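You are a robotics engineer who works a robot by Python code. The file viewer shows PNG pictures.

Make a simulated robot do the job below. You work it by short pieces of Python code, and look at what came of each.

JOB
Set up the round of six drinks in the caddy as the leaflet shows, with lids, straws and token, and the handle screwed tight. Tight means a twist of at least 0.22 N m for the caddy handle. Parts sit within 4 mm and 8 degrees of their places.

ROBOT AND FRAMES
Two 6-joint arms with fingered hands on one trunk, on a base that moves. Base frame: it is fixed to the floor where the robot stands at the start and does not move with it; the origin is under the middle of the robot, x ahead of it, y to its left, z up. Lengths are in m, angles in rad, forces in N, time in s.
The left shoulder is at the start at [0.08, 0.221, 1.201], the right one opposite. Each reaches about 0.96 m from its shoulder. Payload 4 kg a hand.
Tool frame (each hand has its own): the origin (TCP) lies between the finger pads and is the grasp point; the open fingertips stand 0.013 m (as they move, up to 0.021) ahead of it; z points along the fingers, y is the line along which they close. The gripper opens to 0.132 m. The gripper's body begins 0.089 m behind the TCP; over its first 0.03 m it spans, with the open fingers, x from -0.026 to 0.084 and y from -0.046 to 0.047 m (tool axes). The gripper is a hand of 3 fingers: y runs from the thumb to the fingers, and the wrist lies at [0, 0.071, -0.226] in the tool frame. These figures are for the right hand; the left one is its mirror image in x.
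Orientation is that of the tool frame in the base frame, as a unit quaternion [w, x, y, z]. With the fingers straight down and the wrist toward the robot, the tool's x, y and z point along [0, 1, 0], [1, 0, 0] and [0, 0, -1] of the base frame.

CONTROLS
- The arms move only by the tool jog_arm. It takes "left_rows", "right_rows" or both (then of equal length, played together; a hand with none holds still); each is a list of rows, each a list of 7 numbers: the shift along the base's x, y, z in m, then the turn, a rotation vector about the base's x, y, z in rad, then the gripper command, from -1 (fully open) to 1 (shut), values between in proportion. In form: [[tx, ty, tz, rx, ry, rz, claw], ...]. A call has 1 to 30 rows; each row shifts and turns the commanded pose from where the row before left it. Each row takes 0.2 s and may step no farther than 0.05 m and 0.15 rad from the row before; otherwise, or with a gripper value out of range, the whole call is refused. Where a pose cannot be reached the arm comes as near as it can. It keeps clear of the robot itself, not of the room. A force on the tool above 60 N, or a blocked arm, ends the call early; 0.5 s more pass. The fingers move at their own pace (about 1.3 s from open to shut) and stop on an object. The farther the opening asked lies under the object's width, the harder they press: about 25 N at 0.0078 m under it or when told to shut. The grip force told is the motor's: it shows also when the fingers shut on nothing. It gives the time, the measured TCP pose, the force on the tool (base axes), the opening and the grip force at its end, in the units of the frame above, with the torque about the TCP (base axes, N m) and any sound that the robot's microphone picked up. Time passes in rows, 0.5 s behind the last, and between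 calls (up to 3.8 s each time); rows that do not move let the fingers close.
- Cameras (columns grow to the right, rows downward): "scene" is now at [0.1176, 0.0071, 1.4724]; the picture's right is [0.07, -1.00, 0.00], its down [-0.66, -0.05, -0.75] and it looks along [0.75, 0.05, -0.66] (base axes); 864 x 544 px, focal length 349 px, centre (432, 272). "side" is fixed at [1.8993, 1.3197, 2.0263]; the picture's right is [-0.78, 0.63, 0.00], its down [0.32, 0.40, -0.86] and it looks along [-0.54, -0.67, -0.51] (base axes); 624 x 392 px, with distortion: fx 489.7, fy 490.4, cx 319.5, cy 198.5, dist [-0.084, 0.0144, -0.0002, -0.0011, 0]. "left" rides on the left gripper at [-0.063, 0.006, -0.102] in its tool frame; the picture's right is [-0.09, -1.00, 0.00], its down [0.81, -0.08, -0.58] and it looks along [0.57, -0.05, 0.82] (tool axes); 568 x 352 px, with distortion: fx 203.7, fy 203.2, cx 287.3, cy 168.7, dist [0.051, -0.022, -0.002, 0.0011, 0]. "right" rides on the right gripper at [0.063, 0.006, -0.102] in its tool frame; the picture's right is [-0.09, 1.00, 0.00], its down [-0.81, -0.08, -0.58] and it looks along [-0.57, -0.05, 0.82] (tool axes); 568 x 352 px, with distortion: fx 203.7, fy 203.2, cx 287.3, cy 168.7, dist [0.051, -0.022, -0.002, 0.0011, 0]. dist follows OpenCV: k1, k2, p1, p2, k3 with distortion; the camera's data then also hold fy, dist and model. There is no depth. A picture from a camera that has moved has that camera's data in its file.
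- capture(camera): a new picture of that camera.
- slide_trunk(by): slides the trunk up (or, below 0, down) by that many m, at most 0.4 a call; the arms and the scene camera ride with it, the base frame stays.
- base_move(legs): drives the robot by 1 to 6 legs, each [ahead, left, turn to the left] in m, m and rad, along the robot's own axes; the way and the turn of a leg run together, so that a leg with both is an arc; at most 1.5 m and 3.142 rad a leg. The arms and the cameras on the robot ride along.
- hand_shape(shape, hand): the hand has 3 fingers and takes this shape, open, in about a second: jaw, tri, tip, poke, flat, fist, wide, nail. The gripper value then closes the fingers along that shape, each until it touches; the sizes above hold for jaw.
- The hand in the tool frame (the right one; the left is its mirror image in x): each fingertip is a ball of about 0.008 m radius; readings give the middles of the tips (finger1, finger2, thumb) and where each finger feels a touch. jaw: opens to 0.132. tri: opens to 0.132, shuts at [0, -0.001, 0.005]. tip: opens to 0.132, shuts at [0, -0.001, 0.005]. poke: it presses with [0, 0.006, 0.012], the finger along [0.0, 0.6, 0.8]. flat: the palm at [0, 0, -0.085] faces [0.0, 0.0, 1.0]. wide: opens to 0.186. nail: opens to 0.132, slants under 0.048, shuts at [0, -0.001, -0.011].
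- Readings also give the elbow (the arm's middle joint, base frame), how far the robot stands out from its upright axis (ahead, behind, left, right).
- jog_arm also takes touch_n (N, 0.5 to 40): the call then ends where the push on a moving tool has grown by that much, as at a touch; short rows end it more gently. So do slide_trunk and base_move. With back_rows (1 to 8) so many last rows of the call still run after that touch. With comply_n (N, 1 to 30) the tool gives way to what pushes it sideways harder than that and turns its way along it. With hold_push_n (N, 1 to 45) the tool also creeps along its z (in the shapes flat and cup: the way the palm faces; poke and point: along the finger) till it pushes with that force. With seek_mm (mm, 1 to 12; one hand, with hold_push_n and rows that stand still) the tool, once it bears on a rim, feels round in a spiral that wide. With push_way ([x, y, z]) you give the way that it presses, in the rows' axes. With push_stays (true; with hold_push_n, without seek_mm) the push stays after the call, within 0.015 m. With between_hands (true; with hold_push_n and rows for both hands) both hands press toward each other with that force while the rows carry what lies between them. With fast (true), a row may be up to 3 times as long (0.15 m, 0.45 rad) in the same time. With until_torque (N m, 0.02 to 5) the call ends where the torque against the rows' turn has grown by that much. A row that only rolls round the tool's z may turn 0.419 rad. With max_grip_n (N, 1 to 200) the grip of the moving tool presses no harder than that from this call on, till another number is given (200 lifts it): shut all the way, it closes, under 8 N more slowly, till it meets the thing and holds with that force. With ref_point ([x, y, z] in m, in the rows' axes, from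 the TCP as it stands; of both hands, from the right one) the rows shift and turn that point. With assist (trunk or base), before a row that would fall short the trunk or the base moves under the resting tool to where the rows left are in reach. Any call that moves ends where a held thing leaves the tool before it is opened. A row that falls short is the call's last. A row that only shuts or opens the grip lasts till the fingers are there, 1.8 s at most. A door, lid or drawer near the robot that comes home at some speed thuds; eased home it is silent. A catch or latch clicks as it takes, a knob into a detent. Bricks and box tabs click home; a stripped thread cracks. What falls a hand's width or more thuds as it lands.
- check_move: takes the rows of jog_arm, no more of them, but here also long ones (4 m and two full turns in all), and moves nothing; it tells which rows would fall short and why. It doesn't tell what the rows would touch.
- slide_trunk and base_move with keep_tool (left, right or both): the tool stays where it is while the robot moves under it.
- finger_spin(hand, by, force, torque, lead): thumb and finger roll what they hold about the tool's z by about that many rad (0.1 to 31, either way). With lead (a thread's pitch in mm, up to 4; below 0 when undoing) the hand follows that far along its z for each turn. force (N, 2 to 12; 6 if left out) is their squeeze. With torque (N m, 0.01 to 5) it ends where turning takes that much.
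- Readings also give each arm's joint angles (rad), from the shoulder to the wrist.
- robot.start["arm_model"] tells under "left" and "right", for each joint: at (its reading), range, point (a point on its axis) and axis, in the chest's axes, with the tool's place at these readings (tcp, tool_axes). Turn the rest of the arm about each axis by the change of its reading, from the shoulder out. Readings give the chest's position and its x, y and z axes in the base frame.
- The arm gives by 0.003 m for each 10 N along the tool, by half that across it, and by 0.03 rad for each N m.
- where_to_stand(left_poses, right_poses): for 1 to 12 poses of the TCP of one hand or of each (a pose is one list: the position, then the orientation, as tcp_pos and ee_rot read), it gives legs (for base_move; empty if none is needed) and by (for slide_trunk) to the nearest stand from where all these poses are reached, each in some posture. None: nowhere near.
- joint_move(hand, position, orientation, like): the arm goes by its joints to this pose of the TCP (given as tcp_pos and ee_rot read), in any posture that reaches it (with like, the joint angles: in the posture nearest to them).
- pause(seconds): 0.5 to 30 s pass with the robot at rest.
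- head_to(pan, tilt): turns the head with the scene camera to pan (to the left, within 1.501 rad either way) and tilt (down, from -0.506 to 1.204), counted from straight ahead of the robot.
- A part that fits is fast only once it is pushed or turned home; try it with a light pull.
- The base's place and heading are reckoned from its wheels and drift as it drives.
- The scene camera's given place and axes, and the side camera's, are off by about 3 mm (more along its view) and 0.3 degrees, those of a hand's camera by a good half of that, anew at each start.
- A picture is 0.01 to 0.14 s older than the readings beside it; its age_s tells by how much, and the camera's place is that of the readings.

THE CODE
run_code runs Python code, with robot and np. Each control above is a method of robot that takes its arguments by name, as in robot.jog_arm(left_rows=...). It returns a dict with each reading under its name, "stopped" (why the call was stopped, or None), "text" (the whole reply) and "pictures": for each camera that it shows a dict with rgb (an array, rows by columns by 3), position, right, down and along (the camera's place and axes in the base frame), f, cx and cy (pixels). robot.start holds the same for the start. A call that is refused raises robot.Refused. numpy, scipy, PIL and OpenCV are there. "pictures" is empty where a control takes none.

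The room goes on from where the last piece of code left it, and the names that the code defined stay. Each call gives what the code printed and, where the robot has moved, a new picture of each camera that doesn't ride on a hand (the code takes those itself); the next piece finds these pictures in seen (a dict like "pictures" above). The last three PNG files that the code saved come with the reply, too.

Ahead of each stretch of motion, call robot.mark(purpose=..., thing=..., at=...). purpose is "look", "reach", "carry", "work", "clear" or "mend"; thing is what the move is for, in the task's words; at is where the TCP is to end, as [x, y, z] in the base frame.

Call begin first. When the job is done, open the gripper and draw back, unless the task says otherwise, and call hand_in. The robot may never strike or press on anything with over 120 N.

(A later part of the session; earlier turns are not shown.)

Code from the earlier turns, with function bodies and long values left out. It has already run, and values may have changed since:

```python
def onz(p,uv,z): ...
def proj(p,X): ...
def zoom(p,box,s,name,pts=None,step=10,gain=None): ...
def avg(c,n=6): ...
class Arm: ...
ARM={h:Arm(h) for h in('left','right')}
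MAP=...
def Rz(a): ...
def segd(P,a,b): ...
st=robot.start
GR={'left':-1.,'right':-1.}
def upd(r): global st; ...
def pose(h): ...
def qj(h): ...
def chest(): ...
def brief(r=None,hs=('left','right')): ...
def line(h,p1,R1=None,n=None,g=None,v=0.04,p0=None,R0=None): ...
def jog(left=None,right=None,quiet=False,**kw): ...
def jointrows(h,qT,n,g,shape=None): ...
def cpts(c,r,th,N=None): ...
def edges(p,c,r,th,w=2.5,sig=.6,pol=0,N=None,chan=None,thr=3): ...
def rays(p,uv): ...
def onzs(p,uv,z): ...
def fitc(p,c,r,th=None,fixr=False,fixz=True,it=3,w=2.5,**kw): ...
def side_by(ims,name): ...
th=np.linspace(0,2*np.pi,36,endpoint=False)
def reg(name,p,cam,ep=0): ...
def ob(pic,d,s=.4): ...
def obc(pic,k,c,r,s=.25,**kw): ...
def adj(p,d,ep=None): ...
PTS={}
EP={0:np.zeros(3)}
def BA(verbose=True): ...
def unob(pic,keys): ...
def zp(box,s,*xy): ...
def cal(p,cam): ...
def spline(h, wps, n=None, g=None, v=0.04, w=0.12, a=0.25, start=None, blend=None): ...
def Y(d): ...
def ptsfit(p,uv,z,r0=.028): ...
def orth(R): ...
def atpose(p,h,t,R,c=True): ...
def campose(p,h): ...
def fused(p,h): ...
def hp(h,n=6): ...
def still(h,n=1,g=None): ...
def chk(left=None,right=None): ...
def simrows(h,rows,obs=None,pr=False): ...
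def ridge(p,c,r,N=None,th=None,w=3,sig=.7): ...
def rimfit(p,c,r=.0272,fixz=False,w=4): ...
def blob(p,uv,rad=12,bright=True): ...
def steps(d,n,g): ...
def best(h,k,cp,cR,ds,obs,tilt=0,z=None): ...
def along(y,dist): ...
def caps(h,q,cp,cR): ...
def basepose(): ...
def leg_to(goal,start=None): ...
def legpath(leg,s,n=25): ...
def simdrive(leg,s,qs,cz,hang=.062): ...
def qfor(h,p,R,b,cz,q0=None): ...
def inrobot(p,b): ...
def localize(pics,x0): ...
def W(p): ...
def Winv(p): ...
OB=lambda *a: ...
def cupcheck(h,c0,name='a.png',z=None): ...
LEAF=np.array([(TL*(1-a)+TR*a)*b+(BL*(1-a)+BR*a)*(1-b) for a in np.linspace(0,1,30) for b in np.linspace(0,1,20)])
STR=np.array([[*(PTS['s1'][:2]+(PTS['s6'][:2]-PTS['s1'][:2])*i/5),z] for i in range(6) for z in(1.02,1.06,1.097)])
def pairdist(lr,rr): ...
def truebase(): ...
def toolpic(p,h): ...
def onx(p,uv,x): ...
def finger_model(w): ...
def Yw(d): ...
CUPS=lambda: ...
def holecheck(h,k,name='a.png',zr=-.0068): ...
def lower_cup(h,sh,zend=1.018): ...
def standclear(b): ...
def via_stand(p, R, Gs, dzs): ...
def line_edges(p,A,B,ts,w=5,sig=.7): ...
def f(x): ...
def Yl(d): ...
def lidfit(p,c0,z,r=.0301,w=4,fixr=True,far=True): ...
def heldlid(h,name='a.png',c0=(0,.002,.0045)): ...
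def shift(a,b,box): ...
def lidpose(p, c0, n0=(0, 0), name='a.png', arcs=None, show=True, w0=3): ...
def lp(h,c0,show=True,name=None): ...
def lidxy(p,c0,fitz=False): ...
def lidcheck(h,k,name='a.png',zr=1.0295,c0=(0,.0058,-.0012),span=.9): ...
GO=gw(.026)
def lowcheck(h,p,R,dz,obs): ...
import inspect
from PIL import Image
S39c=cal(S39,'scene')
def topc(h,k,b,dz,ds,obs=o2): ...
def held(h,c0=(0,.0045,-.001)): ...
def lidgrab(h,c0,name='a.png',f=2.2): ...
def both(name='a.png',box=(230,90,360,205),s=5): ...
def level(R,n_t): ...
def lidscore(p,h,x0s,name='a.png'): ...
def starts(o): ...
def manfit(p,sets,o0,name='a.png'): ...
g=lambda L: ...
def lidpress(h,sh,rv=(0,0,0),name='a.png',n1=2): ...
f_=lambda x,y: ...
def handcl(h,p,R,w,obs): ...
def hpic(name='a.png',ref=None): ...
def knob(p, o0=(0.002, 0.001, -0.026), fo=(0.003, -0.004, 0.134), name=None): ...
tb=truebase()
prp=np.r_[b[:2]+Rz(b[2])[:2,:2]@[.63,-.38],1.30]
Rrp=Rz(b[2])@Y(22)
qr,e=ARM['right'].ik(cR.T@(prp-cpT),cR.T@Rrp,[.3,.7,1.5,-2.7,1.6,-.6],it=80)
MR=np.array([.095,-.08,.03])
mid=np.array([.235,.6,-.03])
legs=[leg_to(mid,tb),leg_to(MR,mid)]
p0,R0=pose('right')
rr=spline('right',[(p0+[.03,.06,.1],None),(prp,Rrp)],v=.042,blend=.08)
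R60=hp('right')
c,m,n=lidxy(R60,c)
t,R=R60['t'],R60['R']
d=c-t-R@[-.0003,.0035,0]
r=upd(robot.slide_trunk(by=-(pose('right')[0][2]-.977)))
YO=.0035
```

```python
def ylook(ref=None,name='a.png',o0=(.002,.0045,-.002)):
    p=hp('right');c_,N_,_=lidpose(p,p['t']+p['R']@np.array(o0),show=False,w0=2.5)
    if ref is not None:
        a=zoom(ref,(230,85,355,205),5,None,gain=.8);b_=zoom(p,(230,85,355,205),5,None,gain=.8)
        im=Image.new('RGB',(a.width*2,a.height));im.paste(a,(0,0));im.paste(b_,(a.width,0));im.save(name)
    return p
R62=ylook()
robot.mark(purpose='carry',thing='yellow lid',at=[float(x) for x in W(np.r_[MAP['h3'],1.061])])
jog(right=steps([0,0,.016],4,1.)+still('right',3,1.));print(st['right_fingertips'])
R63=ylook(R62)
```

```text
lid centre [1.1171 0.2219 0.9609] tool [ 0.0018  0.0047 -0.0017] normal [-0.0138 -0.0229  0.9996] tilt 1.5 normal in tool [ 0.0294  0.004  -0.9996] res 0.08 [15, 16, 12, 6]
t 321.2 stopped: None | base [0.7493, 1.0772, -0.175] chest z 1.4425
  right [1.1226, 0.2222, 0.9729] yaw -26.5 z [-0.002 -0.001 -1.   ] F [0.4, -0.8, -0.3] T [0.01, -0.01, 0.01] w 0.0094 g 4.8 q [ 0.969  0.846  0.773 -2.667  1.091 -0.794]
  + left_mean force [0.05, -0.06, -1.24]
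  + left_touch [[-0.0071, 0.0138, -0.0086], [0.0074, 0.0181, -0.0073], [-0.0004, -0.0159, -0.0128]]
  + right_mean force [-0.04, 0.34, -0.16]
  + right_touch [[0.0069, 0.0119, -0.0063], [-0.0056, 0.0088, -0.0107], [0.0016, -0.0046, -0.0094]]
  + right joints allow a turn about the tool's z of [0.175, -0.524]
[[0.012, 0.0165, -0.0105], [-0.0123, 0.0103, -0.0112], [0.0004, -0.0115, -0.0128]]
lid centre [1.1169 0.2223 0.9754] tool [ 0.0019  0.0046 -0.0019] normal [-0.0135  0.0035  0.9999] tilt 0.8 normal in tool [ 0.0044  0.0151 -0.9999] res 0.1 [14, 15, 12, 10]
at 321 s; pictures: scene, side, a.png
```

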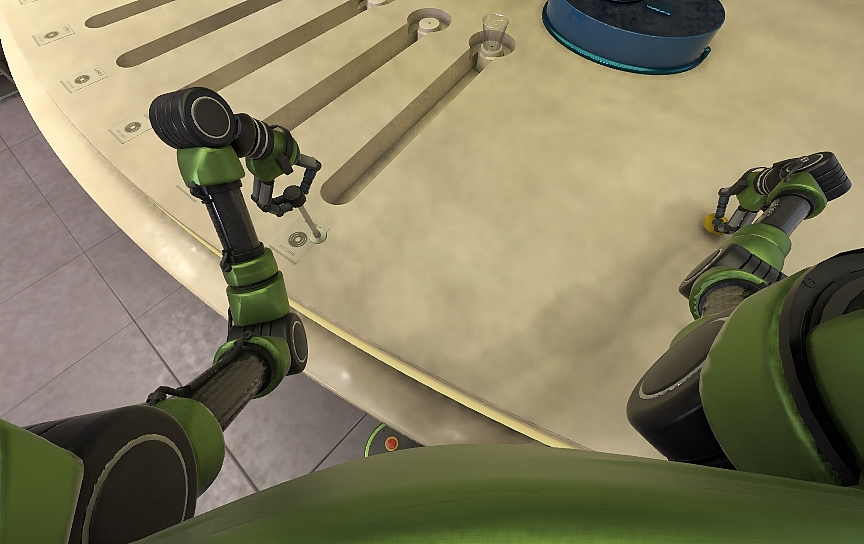

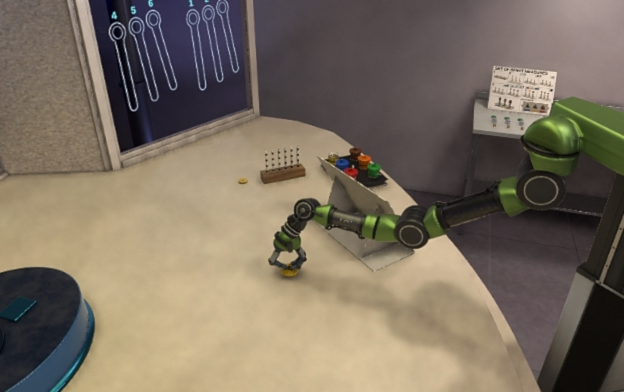

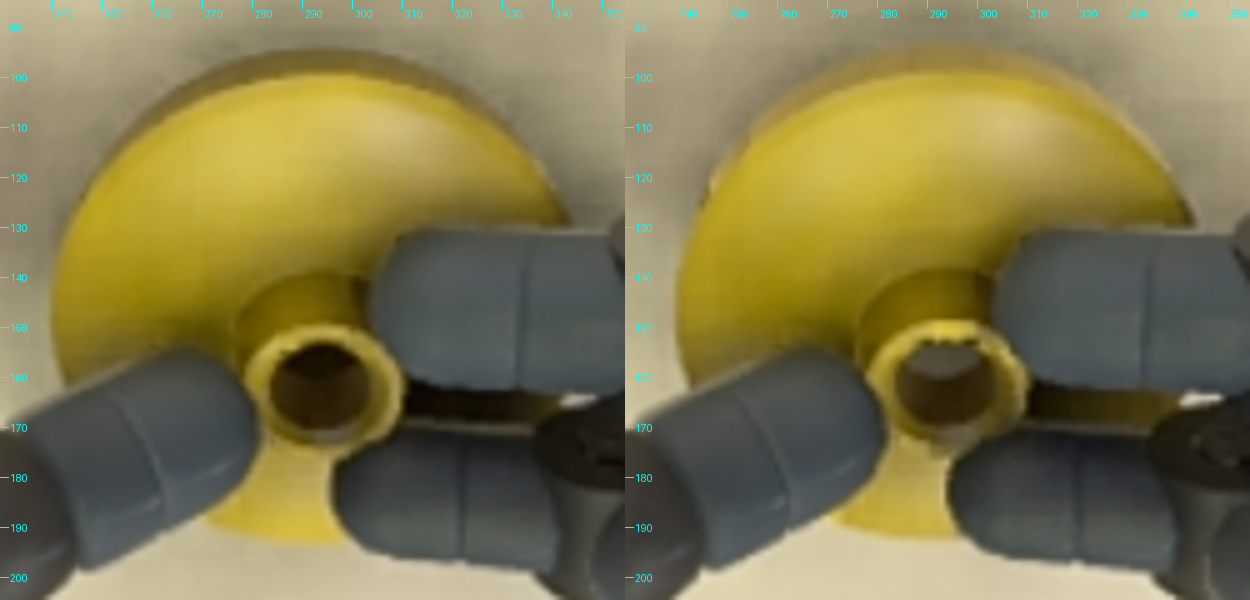

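```python
r=upd(robot.slide_trunk(by=.133));brief(r,['right']);print(st['right_fingertips'])
R64=ylook(R63)
```

```text
t 323.5 stopped: None | base [0.7493, 1.0772, -0.175] chest z 1.574
  right [1.1218, 0.2219, 1.1057] yaw -26.5 z [-0.002 -0.001 -1.   ] F [-0.7, 0.7, 0.5] T [0.01, -0.01, 0.02] w 0.0094 g 3.5 q [ 0.97   0.843  0.78  -2.667  1.094 -0.792]
  + left_touch [[-0.0071, 0.0143, -0.0083], [0.008, 0.0188, -0.0078], [0.0004, -0.0169, -0.012]]
  + right_touch [[0.0072, 0.0121, -0.006], [-0.0058, 0.0087, -0.0098], [-0.0003, -0.0048, -0.009]]
[[0.012, 0.0165, -0.0105], [-0.0123, 0.0103, -0.0112], [0.0006, -0.0116, -0.0117]]
lid centre [1.1169 0.2225 1.1077] tool [ 0.002   0.0046 -0.002 ] normal [-0.0043 -0.0008  1.    ] tilt 0.3 normal in tool [ 0.0053  0.0041 -1.    ] res 0.1 [14, 14, 11, 10]
at 324 s; pictures: scene, side, a.png
```

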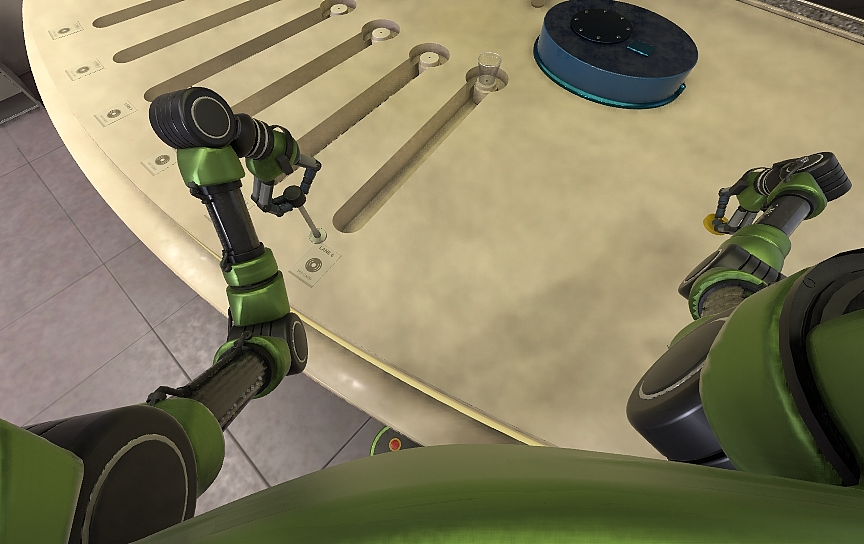

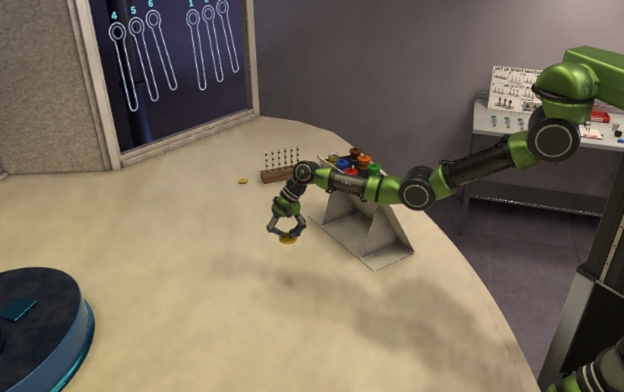

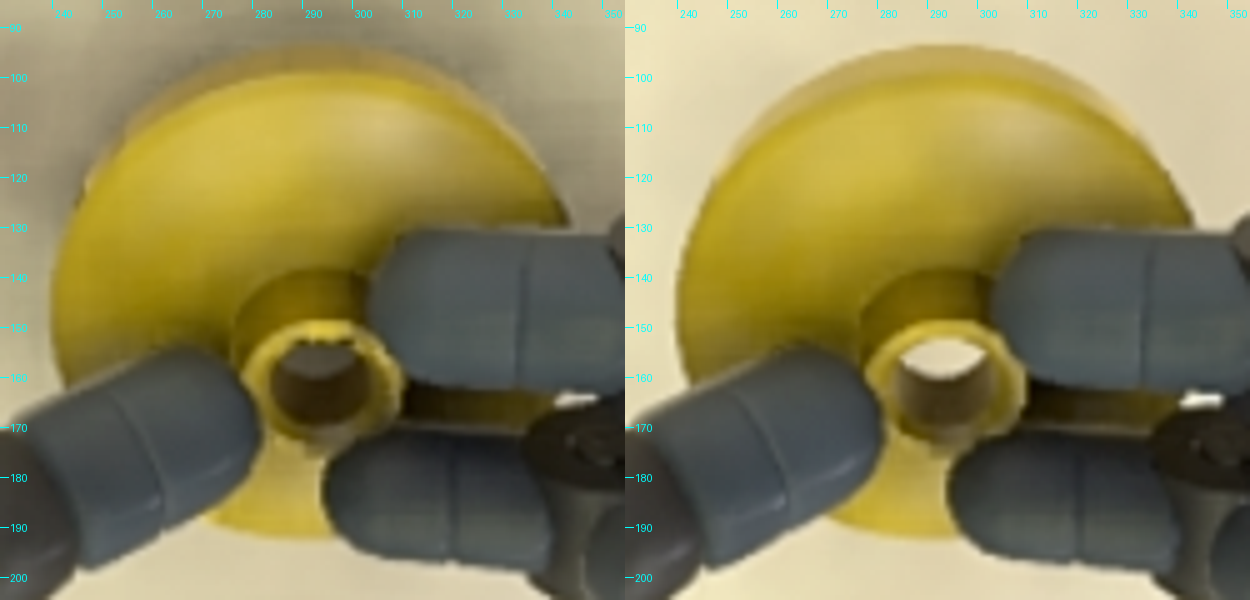

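```python
p0,R0=pose('right')
rr=spline('right',[(p0+[.03,.06,.09],None),(prp,Rrp)],v=.04,blend=.08);simrows('right',rr,OB(LEAF));assert chk(None,rr)
r=jog(right=rr);assert not r['stopped']
R65=hp('right');c_,N_,_=lidpose(R65,R65['t']+R65['R']@[.002,.0046,-.002],show=False,w0=2.5);o=R65['R'].T@(c_-R65['t'])
assert o[2]<-.0008 and abs(o[0]-.002)<.001
tb=truebase();r=upd(robot.base_move(legs=[leg_to(mid,tb),leg_to(MR,mid)]));brief(r,['right','left']);print(truebase())
R66=ylook(R64,'b.png');knob(hp('left'),(.003,.001,-.029),(.001,-.003,.129))
S66=avg('scene');S66c=cal(S66,'scene')
kk=['c1','c3','c4','c6','studtop','token','s6','s1','lTR','lBR','lBL','lTL']
uv=proj(S66c,W(np.array([PTS[k] for k in kk])));print(dict(zip(kk,uv.round(1).tolist())))
zoom(S66c,(330,150,600,410),3.8,'a.png',uv,step=20)
```

```text
right 16 rows (np.float64(0.037), np.float64(0.069)) joint margin 0.11 clear 0.108 ikerr 0.0000 arm low 1.230 [ 0.36  0.66  1.75 -2.67  1.82 -0.5 ]
t 327.8 stopped: None | base [0.7493, 1.0772, -0.175] chest z 1.574
  right [1.3048, 0.5946, 1.3021] yaw 12.2 z [ 0.001  0.002 -1.   ] F [-1.3, 0.0, -0.4] T [-0.01, -0.01, 0.0] w 0.0079 g 3.3 q [ 0.368  0.656  1.752 -2.667  1.826 -0.496]
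  + left_touch [[-0.0071, 0.0142, -0.0078], [0.0085, 0.0178, -0.0084], [-0.0005, -0.017, -0.0123]]
  + right_touch [[0.007, 0.0117, -0.0059], [-0.0051, 0.0088, -0.01], [0.0016, -0.0046, -0.0102]]
  + right joints allow a turn about the tool's z of [0.175, -0.524]
lid centre [1.3001 0.5916 1.3028] tool [ 0.0021  0.0045 -0.0011] normal [ 0.0086 -0.0259  0.9996] tilt 1.6 normal in tool [ 0.0268 -0.0043 -0.9996] res 0.11 [17, 15, 11, 9]
t 335.4 stopped: None | base [0.0074, -0.0151, -0.094] chest z 1.5737
  right [0.5982, -0.4482, 1.3012] yaw 17.0 z [ 0.    -0.003 -1.   ] F [-0.4, 0.7, 0.3] T [-0.01, -0.03, -0.01] w 0.0079 g 3.2 q [ 0.37   0.654  1.752 -2.665  1.826 -0.497]
  left [0.585, 0.1365, 1.28] yaw -55.0 z [ 0.  0. -1.] F [0.0, 0.4, -1.2] T [0.0, -0.01, 0.02] w 0.0269 g 19.9 q [ 0.077  0.461  2.04   0.6   -1.965  2.587]
  + left_touch [[-0.0084, 0.0128, -0.0065], [0.0082, 0.0178, -0.0087], [-0.0006, -0.017, -0.0118]]
  + right_touch [[0.007, 0.0127, -0.0057], [-0.0048, 0.0086, -0.0098], [0.0017, -0.0055, -0.0102]]
[ 0.0683 -0.0835 -0.0121]
lid centre [ 0.5934 -0.4515  1.3026] tool [ 0.0021  0.0046 -0.0014] normal [-0.0337 -0.02    0.9992] tilt 2.2 normal in tool [ 0.0117  0.0376 -0.9992] res 0.13 [16, 15, 11, 10]
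knob [ 0.0034  0.0008 -0.0298] 0.14 [21, 15] foot [-0.0025 -0.0041  0.1293] 0.19 lean [-0.05   0.005]
{'c1': [389.6, 259.6], 'c3': [494.9, 273.8], 'c4': [372.1, 332.3], 'c6': [489.0, 350.1], 'studtop': [436.2, 298.2], 'token': [498.5, 173.4], 's6': [494.0, 165.8], 's1': [490.5, 209.3], 'lTR': [356.1, 144.8], 'lBR': [369.7, 252.8], 'lBL': [222.5, 258.3], 'lTL': [180.5, 150.8]}
at 335 s; pictures: scene, side, b.png, a.png
```

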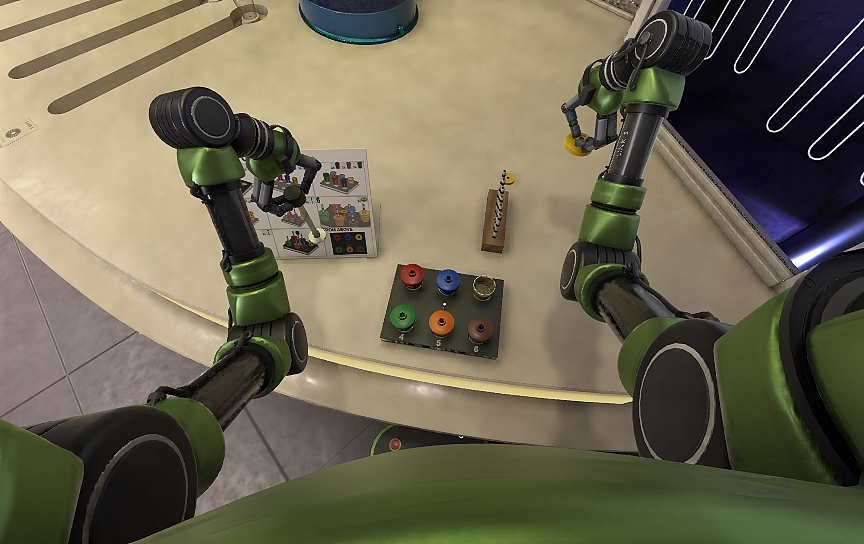

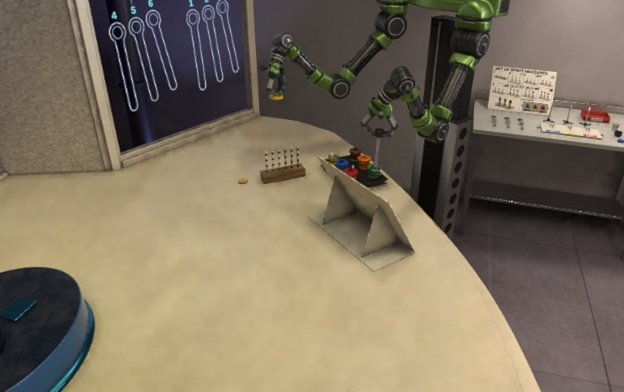

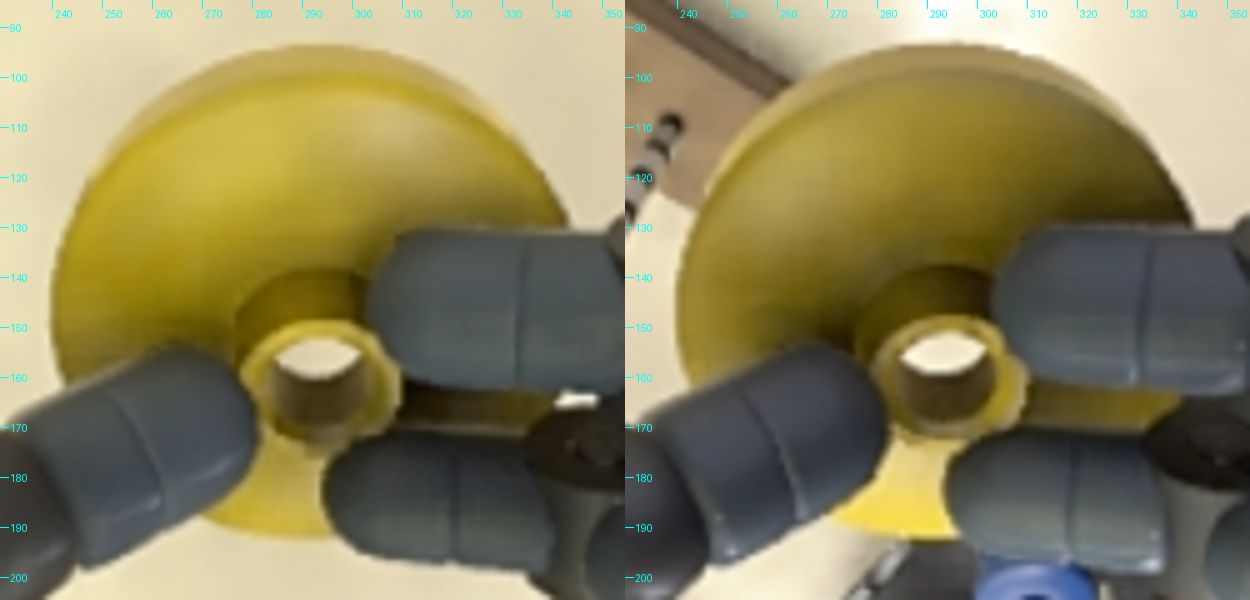

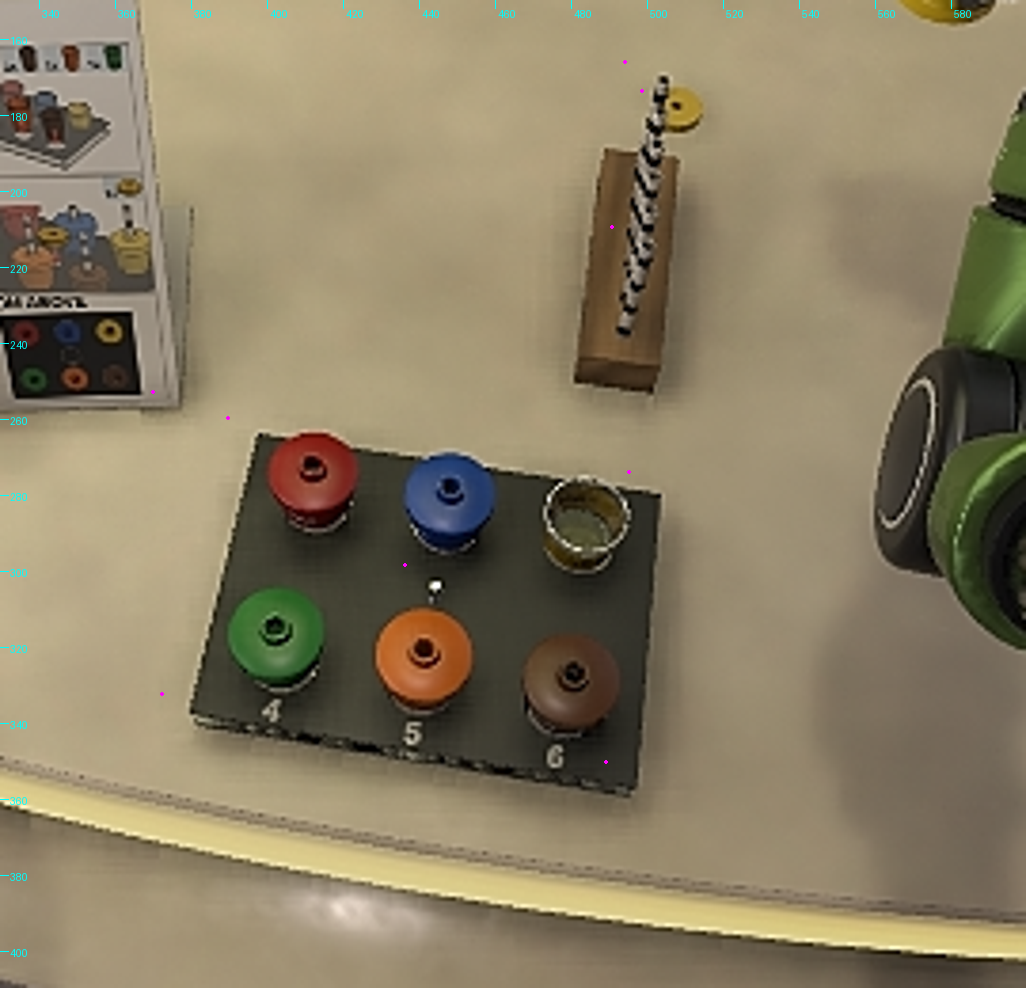

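```python
reg('S66',S66,'scene',11);f_=lambda x,y:(330+x/3.8-.5,150+y/3.8-.5)
ob('S66',{'c1':f_(258,434),'c3':f_(662,494),'c4':f_(190,712),'c6':f_(637,789),'studtop':f_(435,585),'token':f_(677,106),'s6':f_(663,78),'lBR':f_(180,408)})
EP[11]=localize(['S66'],EP[10]);DR=EP[11];print(truebase())
oY=np.array([.0021,.0046,-.0014]);Rk=level(Yw(48),[.01,.025,-1]);pk=np.r_[W(PTS['h3'])[:2]+[.001,-.001],1.062]-Rk@oY
obs=OB(LEAF,STR,CUPS());p0,R0=pose('right')
rr=spline('right',[(pk+[.01,-.015,.08],Rk),(pk,None)],v=.04,blend=.06);simrows('right',rr[:-2],obs);assert chk(None,rr)
robot.mark(purpose='carry',thing='yellow lid',at=[float(x) for x in pk])
jog(right=rr)
R67,sh=lidcheck('right','h3',c0=oY)
```

```text
drift [ 0.0755 -0.0576  0.0973] res []
[ 0.0844 -0.0719  0.0033]
right 11 rows (np.float64(0.036), np.float64(0.055)) joint margin 0.17 clear 0.043 ikerr 0.0000 arm low 1.137 [ 0.03 -0.08  2.11 -2.65  1.55 -0.76]
t 338.4 stopped: None | base [0.0073, -0.0153, -0.094] chest z 1.5738
  right [0.4395, -0.2322, 1.0616] yaw 42.2 z [-0.013 -0.02  -1.   ] F [0.5, 0.3, 0.8] T [-0.02, -0.02, 0.04] w 0.0079 g 3.1 q [ 0.019 -0.117  2.066 -2.655  1.47  -0.782]
  + left_touch [[-0.0068, 0.0139, -0.0071], [0.0085, 0.0187, -0.0082], [-0.0003, -0.0167, -0.0113]]
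  + right_touch [[0.0073, 0.0113, -0.0067], [-0.0044, 0.0079, -0.0097], [0.0017, -0.0045, -0.0096]]
  + right joints allow a turn about the tool's z of [0.349, -0.873]
lid [ 0.4368 -0.2379  1.063 ] 0.1 [20, 12] tool [ 0.0023  0.0044 -0.0014] free z [ 0.0024  0.0045 -0.002 ]
cup [ 0.4368 -0.2369  1.0295] 42 0.27 map [ 0.4371 -0.2368  0.9845] shift [-0.      0.0011]
at 338 s; pictures: scene, side, a.png
```

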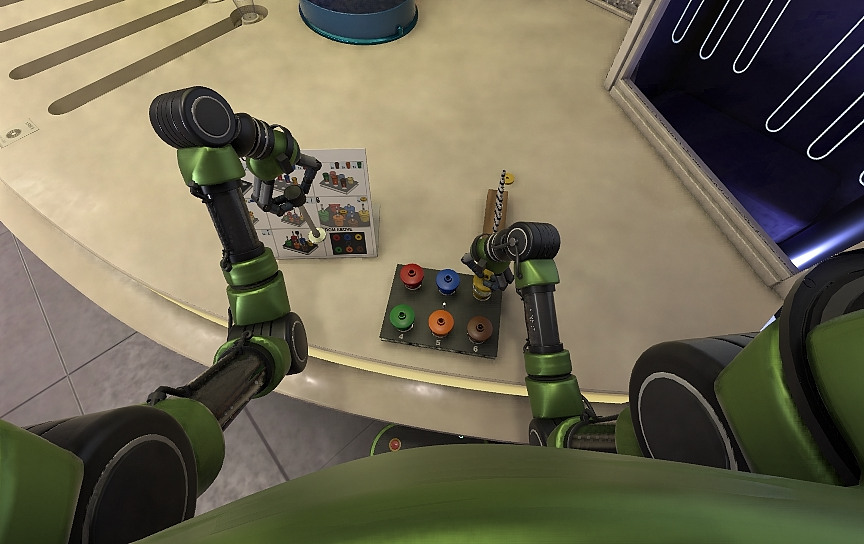

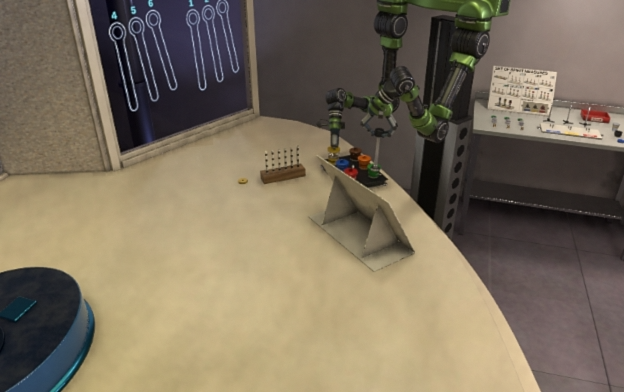

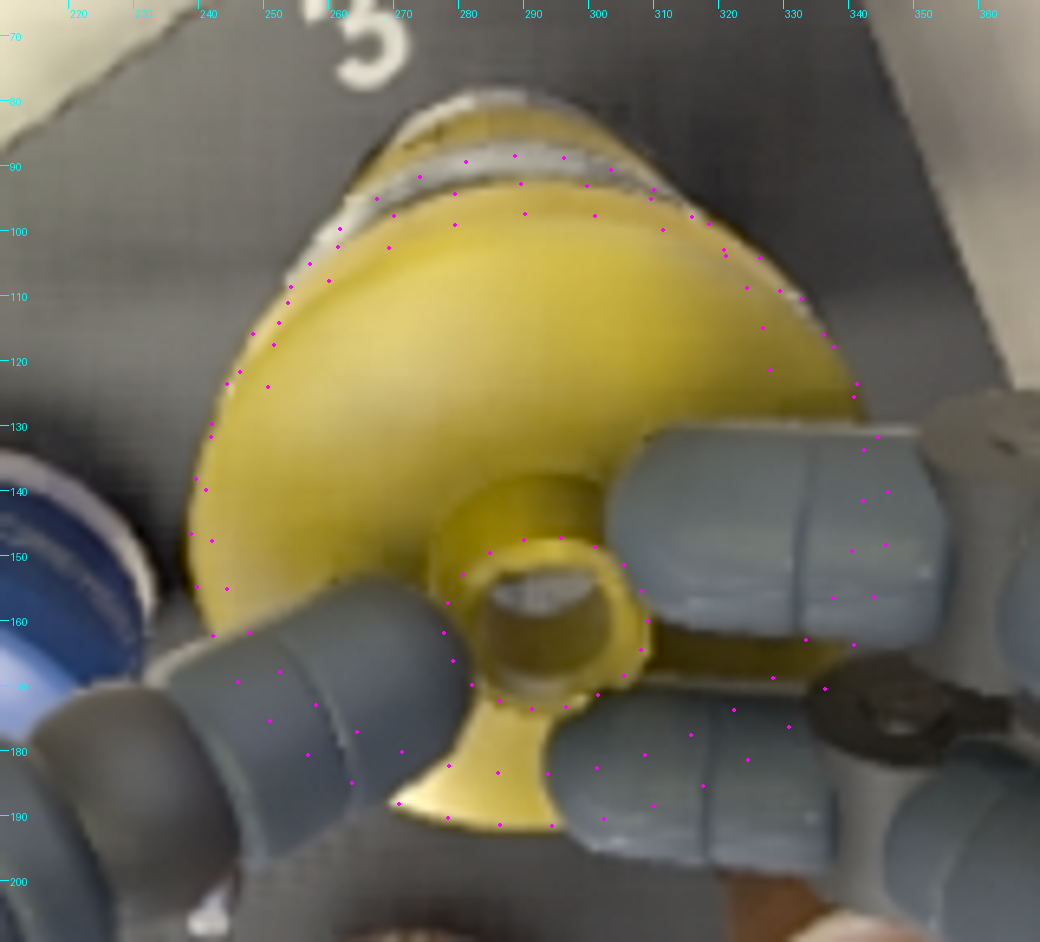

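```python
robot.mark(purpose='work',thing='yellow lid',at=[.4395,-.2311,1.03])
r=lidpress('right',sh)
```

```text
t 341.0 stopped: stopped in row 9 (right hand): the force on the tool changed by as much as was asked; the commanded pose now lies on the row's line, as far along as the tool got | base [0.0073, -0.0153, -0.094] chest z 1.5738
  right [0.4404, -0.2342, 1.0304] yaw 42.2 z [-0.013 -0.02  -1.   ] F [0.5, 0.8, 0.5] T [0.03, -0.02, -0.02] w 0.008 g 3.5 q [ 0.021 -0.134  1.995 -2.648  1.391 -0.826]
  + left_touch [[-0.0068, 0.0139, -0.0071], [0.0078, 0.0179, -0.008], [0.0006, -0.0169, -0.0118]]
  + right_touch [[0.0067, 0.0116, -0.0054], [-0.0048, 0.0078, -0.0099], [-0.0001, -0.0047, -0.0092]]
  + right joints allow a turn about the tool's z of [0.349, -0.873]
  + heard snap
  + stopped in row 9 (right hand) the force on the tool changed by as much as was asked; the commanded pose now lies on the row's line, as far along as the tool got
lid [ 0.4366 -0.2378  1.0348] 0.1 [13, 7] [ 0.0004  0.0047 -0.0038] heard snap
at 341 s; pictures: scene, side, a.png
```

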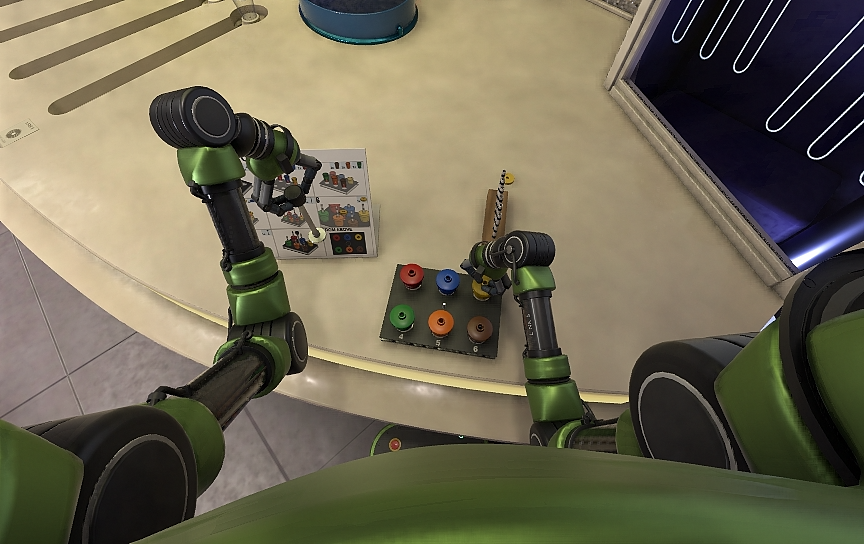

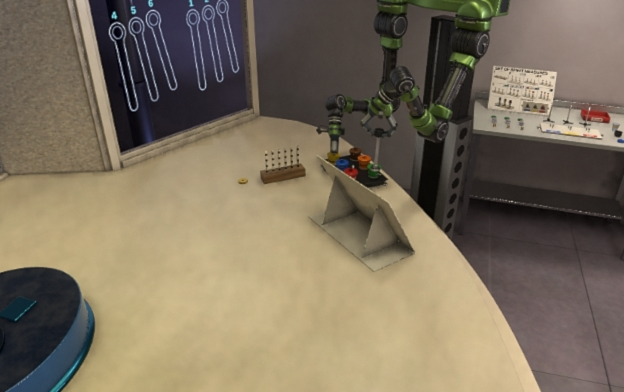

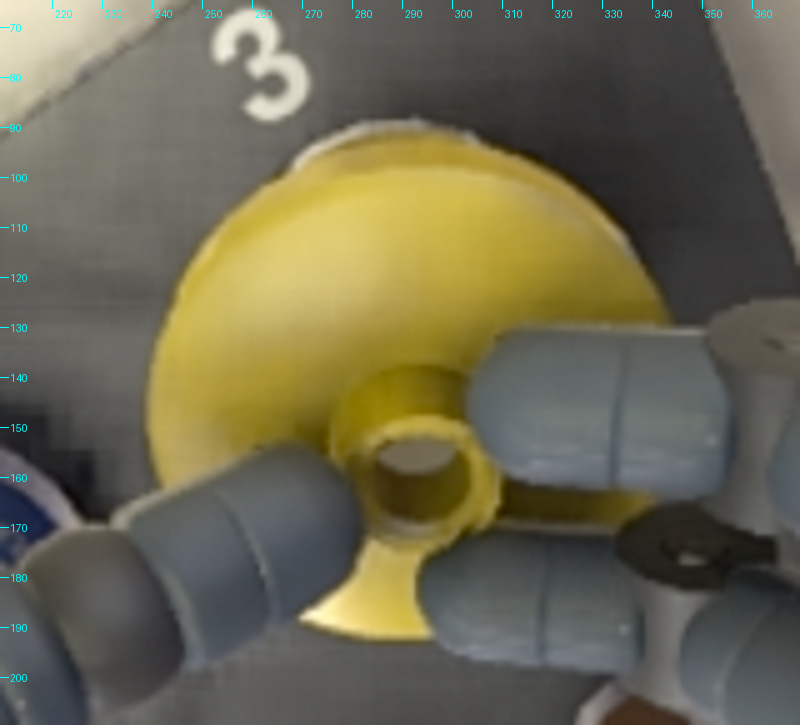

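```python
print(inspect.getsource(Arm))
print(ARM['right'].__dict__.keys())
for k,v in ARM['right'].__dict__.items():print(k,np.round(v,3) if not isinstance(v,str) else v)
zoom(S66c,(215,140,385,265),7,'a.png',gain=.8)
zoom(R66,(150,0,300,150),7,'b.png',gain=.8)
```

```text
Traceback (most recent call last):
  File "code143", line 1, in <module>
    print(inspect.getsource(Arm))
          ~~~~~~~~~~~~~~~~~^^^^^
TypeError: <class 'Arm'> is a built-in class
at 341 s; pictures: none, as the robot has not moved
```

```python
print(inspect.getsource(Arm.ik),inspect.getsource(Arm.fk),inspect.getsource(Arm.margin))
for k,v in ARM['right'].__dict__.items():print(k,np.round(v,3) if not isinstance(v,str) else v)
zoom(S39c,(300,140,480,285),7,'a.png',gain=.8)
zoom(R66,(130,20,290,170),7,'b.png',gain=.8)
```

```text
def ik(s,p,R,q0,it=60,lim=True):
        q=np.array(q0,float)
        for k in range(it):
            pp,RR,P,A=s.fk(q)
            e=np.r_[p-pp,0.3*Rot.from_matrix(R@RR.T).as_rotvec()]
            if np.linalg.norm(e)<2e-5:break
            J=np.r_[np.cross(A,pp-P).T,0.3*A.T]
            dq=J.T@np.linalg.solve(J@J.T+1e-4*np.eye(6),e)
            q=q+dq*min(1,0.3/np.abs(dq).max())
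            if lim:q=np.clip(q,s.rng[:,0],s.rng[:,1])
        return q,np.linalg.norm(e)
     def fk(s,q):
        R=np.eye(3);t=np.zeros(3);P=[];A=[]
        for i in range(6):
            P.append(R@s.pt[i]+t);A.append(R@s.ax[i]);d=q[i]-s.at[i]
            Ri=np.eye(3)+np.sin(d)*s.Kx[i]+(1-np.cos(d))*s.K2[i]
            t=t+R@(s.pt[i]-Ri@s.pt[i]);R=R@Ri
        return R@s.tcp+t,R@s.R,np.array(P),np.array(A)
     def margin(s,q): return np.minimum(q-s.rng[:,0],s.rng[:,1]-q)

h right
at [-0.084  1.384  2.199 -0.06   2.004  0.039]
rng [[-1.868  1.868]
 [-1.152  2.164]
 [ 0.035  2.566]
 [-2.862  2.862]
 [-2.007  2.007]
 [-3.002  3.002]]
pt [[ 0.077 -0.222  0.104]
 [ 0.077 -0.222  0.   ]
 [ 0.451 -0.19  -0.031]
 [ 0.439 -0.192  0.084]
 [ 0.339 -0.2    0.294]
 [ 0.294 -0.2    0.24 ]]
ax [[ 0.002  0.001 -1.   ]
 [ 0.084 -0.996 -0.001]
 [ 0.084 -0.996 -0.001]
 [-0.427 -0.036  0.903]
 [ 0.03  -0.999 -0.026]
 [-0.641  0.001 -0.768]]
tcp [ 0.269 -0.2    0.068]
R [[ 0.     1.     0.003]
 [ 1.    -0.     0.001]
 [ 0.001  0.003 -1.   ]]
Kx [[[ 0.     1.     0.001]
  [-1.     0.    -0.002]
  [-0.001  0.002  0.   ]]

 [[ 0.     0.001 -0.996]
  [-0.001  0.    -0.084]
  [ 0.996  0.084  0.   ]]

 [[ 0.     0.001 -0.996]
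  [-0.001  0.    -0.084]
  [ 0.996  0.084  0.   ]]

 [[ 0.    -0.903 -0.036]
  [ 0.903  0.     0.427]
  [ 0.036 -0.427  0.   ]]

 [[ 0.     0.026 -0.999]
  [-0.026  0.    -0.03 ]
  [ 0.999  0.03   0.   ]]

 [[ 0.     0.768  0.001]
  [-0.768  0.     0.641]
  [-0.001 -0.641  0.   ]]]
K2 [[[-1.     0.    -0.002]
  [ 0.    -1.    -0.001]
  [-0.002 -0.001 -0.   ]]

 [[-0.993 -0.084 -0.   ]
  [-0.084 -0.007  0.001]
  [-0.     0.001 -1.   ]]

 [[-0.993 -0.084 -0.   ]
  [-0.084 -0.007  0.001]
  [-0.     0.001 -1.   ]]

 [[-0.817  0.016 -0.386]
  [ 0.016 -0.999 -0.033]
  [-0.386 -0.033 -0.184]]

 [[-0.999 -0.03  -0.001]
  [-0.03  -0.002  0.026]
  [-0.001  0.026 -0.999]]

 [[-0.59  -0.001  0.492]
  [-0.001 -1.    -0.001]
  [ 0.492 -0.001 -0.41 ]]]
at 341 s; pictures: a.png, b.png
```

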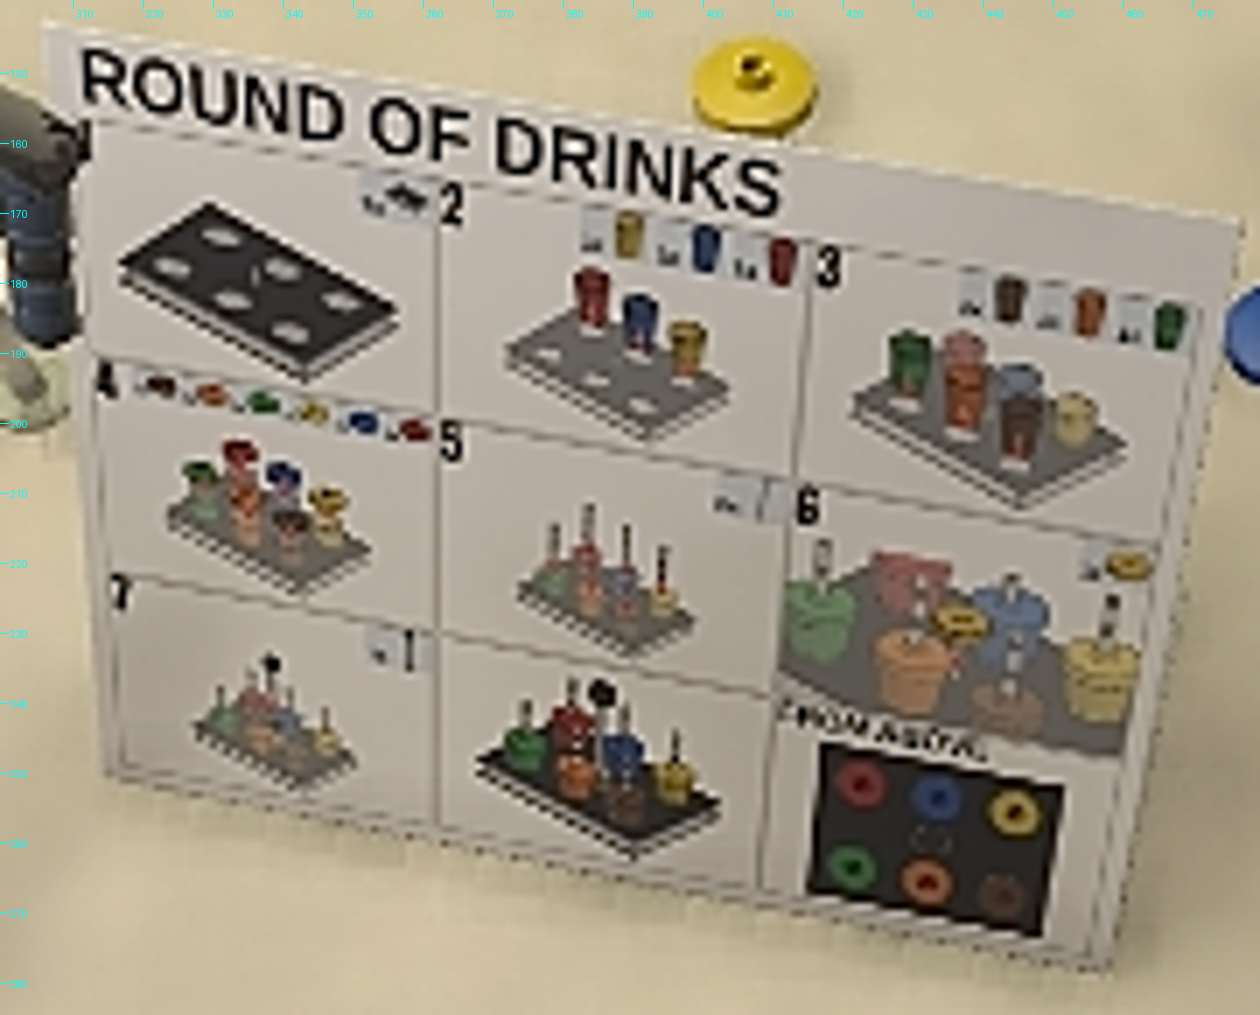

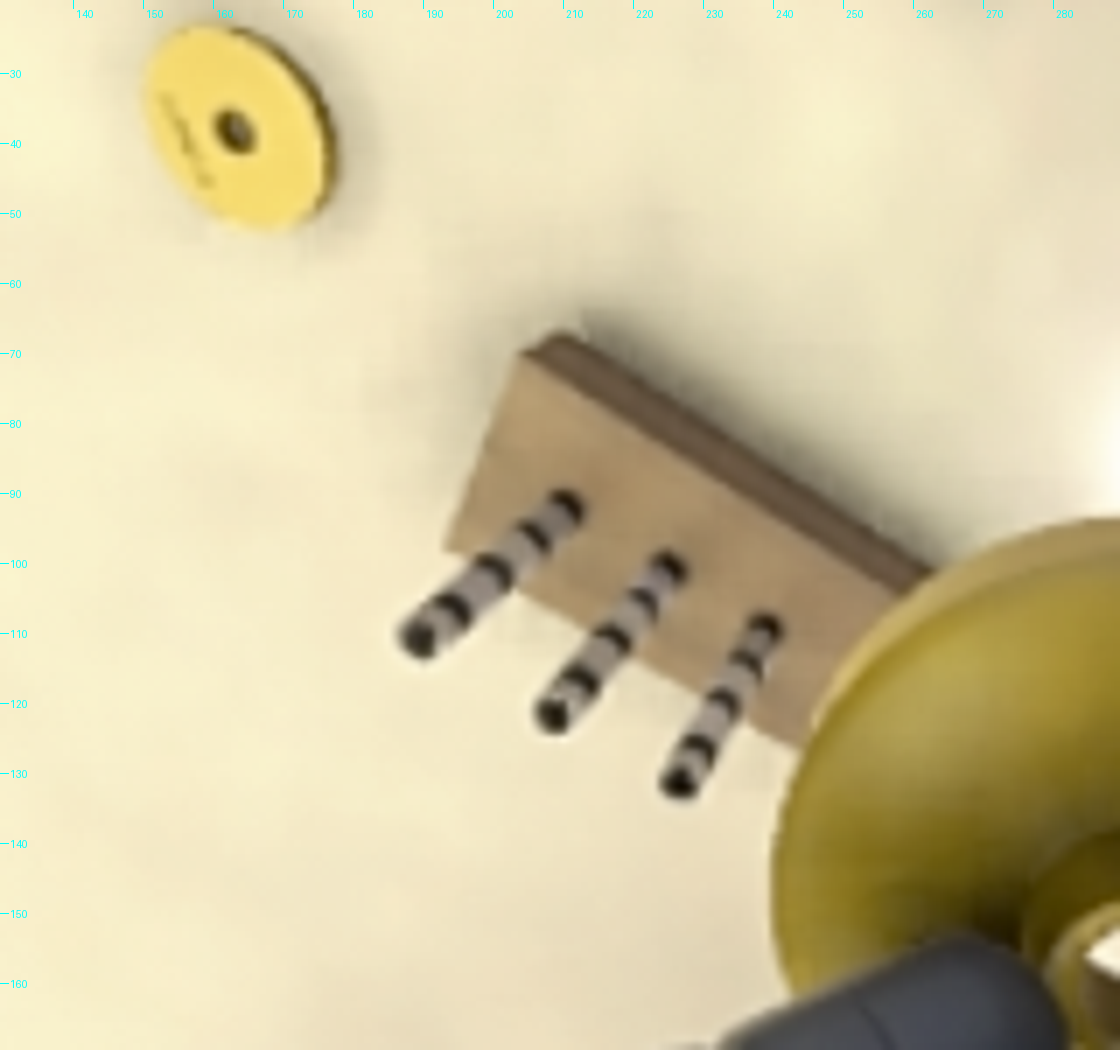

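```python
def H(psi,phi):
    a=np.radians(psi)-DR[2];f=np.radians(phi);z=np.array([np.cos(f)*np.cos(a),np.cos(f)*np.sin(a),-np.sin(f)]);y=np.array([np.sin(a),-np.cos(a),0]);return np.array([np.cross(y,z),y,z]).T
MAP.update(s2=(.7242,-.3235),s3=(.7536,-.3319),s4=(.7825,-.3406),s5=(.8117,-.3482))
cp,cR=chest();A_=ARM['right']
def sols(p,R,cp=None,cR=None,h='right'):
    if cp is None:cp,cR=chest()
    o=[]
    for s in([0,.3,1.5,-2.5,1,-.7],[.3,.3,1.5,-1.5,1,0],[.3,0,2,-1,1,-1.5],[.3,0,2,0,1,1.5],[.3,0,2,1,1,2],[.3,0,2,.5,-1,2],[.3,0,2,1.5,-1,-2],[.3,0,2,-1,-1,-2],[.3,0,2,2.3,-1,2],[.3,0,2,2.3,1,0]):
        q,e=ARM[h].ik(cR.T@(p-cp),cR.T@R,s,it=60)
        if e<5e-4 and not any(np.abs(q-x).max()<.05 for x in o):o.append(q)
    return o
print(qj('right'))
for k,psis,zs in[('s1',(-10,10,30),(1.08,1.18)),('s6',(-10,10,30),(1.08,)),('h4',(30,50,70),(1.08,1.18)),('h6',(10,30,50,70),(1.08,1.18)),('h3',(10,40,70),(1.08,1.18))]:
    for psi in psis:
        for z in zs:
            print(k,psi,z,[q.round(2).tolist() for q in sols(W(np.r_[MAP[k],z]),H(psi,20))])
```

```text
[ 0.021 -0.134  1.995 -2.648  1.391 -0.826]
s1 -10 1.08 [[0.18, -0.17, 1.73, -1.95, 0.77, -2.64], [0.18, -0.17, 1.73, 1.19, -0.77, 0.5]]
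s1 -10 1.18 [[0.18, -0.16, 2.02, -2.18, 0.91, -2.29], [0.18, -0.16, 2.02, 0.96, -0.91, 0.85]]
s1 10 1.08 [[0.37, -0.05, 1.62, -1.85, 1.28, -2.84], [0.37, -0.05, 1.62, 1.3, -1.28, 0.3]]
s1 10 1.18 [[0.37, -0.04, 1.9, -1.92, 1.37, -2.55], [0.37, -0.04, 1.9, 1.22, -1.37, 0.59]]
s1 30 1.08 [[0.46, 0.14, 1.4, -1.84, 1.7, -2.98], [0.46, 0.14, 1.4, 1.3, -1.7, 0.16]]
s1 30 1.18 [[0.46, 0.14, 1.69, -1.8, 1.77, -2.7], [0.46, 0.14, 1.69, 1.34, -1.77, 0.44]]
s6 -10 1.08 [[0.21, 0.25, 1.25, -1.88, 0.78, -2.74], [0.21, 0.25, 1.25, 1.26, -0.78, 0.4]]
s6 10 1.08 [[0.35, 0.39, 1.05, -1.81, 1.22, -2.96], [0.35, 0.39, 1.05, 1.34, -1.22, 0.18]]
s6 30 1.08 [[0.42, 0.7, 0.53, 1.29, -1.57, -0.13]]
h4 30 1.08 [[-0.46, -0.52, 1.99, -1.85, 0.79, -2.79], [-0.47, -0.52, 1.99, 1.3, -0.79, 0.35]]
h4 30 1.18 [[-0.47, -0.54, 2.29, -2.08, 0.9, -2.44], [-0.47, -0.54, 2.29, 1.06, -0.89, 0.71]]
h4 50 1.08 [[-0.18, -0.39, 1.91, -1.83, 1.41, -2.92], [-0.18, -0.39, 1.91, 1.31, -1.41, 0.22]]
h4 50 1.18 [[-0.18, -0.39, 2.2, -1.87, 1.49, -2.64], [-0.18, -0.39, 2.2, 1.28, -1.49, 0.5]]
h4 70 1.08 [[-0.08, -0.19, 1.75, -1.85, 1.85, -3.0], [-0.08, -0.19, 1.75, 1.29, -1.85, 0.14]]
h4 70 1.18 [[-0.08, -0.19, 2.04, -1.76, 1.92, -2.7], [-0.08, -0.19, 2.04, 1.38, -1.92, 0.44]]
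h6 10 1.08 [[0.48, -0.82, 2.1, 1.36, -1.32, -0.0]]
h6 10 1.18 [[0.48, -0.9, 2.42, -1.83, 1.38, -2.91], [0.48, -0.9, 2.42, 1.31, -1.38, 0.24]]
h6 30 1.08 [[0.7, -0.62, 2.04, 1.23, -1.89, -0.03]]
h6 30 1.18 [[0.7, -0.66, 2.35, -1.81, 1.97, -2.89], [0.7, -0.66, 2.35, 1.33, -1.97, 0.25]]
h6 50 1.08 []
h6 50 1.18 []
h6 70 1.08 []
h6 70 1.18 []
h3 10 1.08 [[0.37, -0.51, 1.99, -1.82, 1.25, -2.93], [0.37, -0.51, 1.99, 1.32, -1.25, 0.21]]
h3 10 1.18 [[0.37, -0.53, 2.29, -1.9, 1.33, -2.65], [0.37, -0.53, 2.29, 1.24, -1.33, 0.5]]
h3 40 1.08 [[0.54, -0.23, 1.78, 1.28, -1.94, 0.11]]
h3 40 1.18 []
h3 70 1.08 []
h3 70 1.18 []
at 341 s; pictures: none, as the robot has not moved
```

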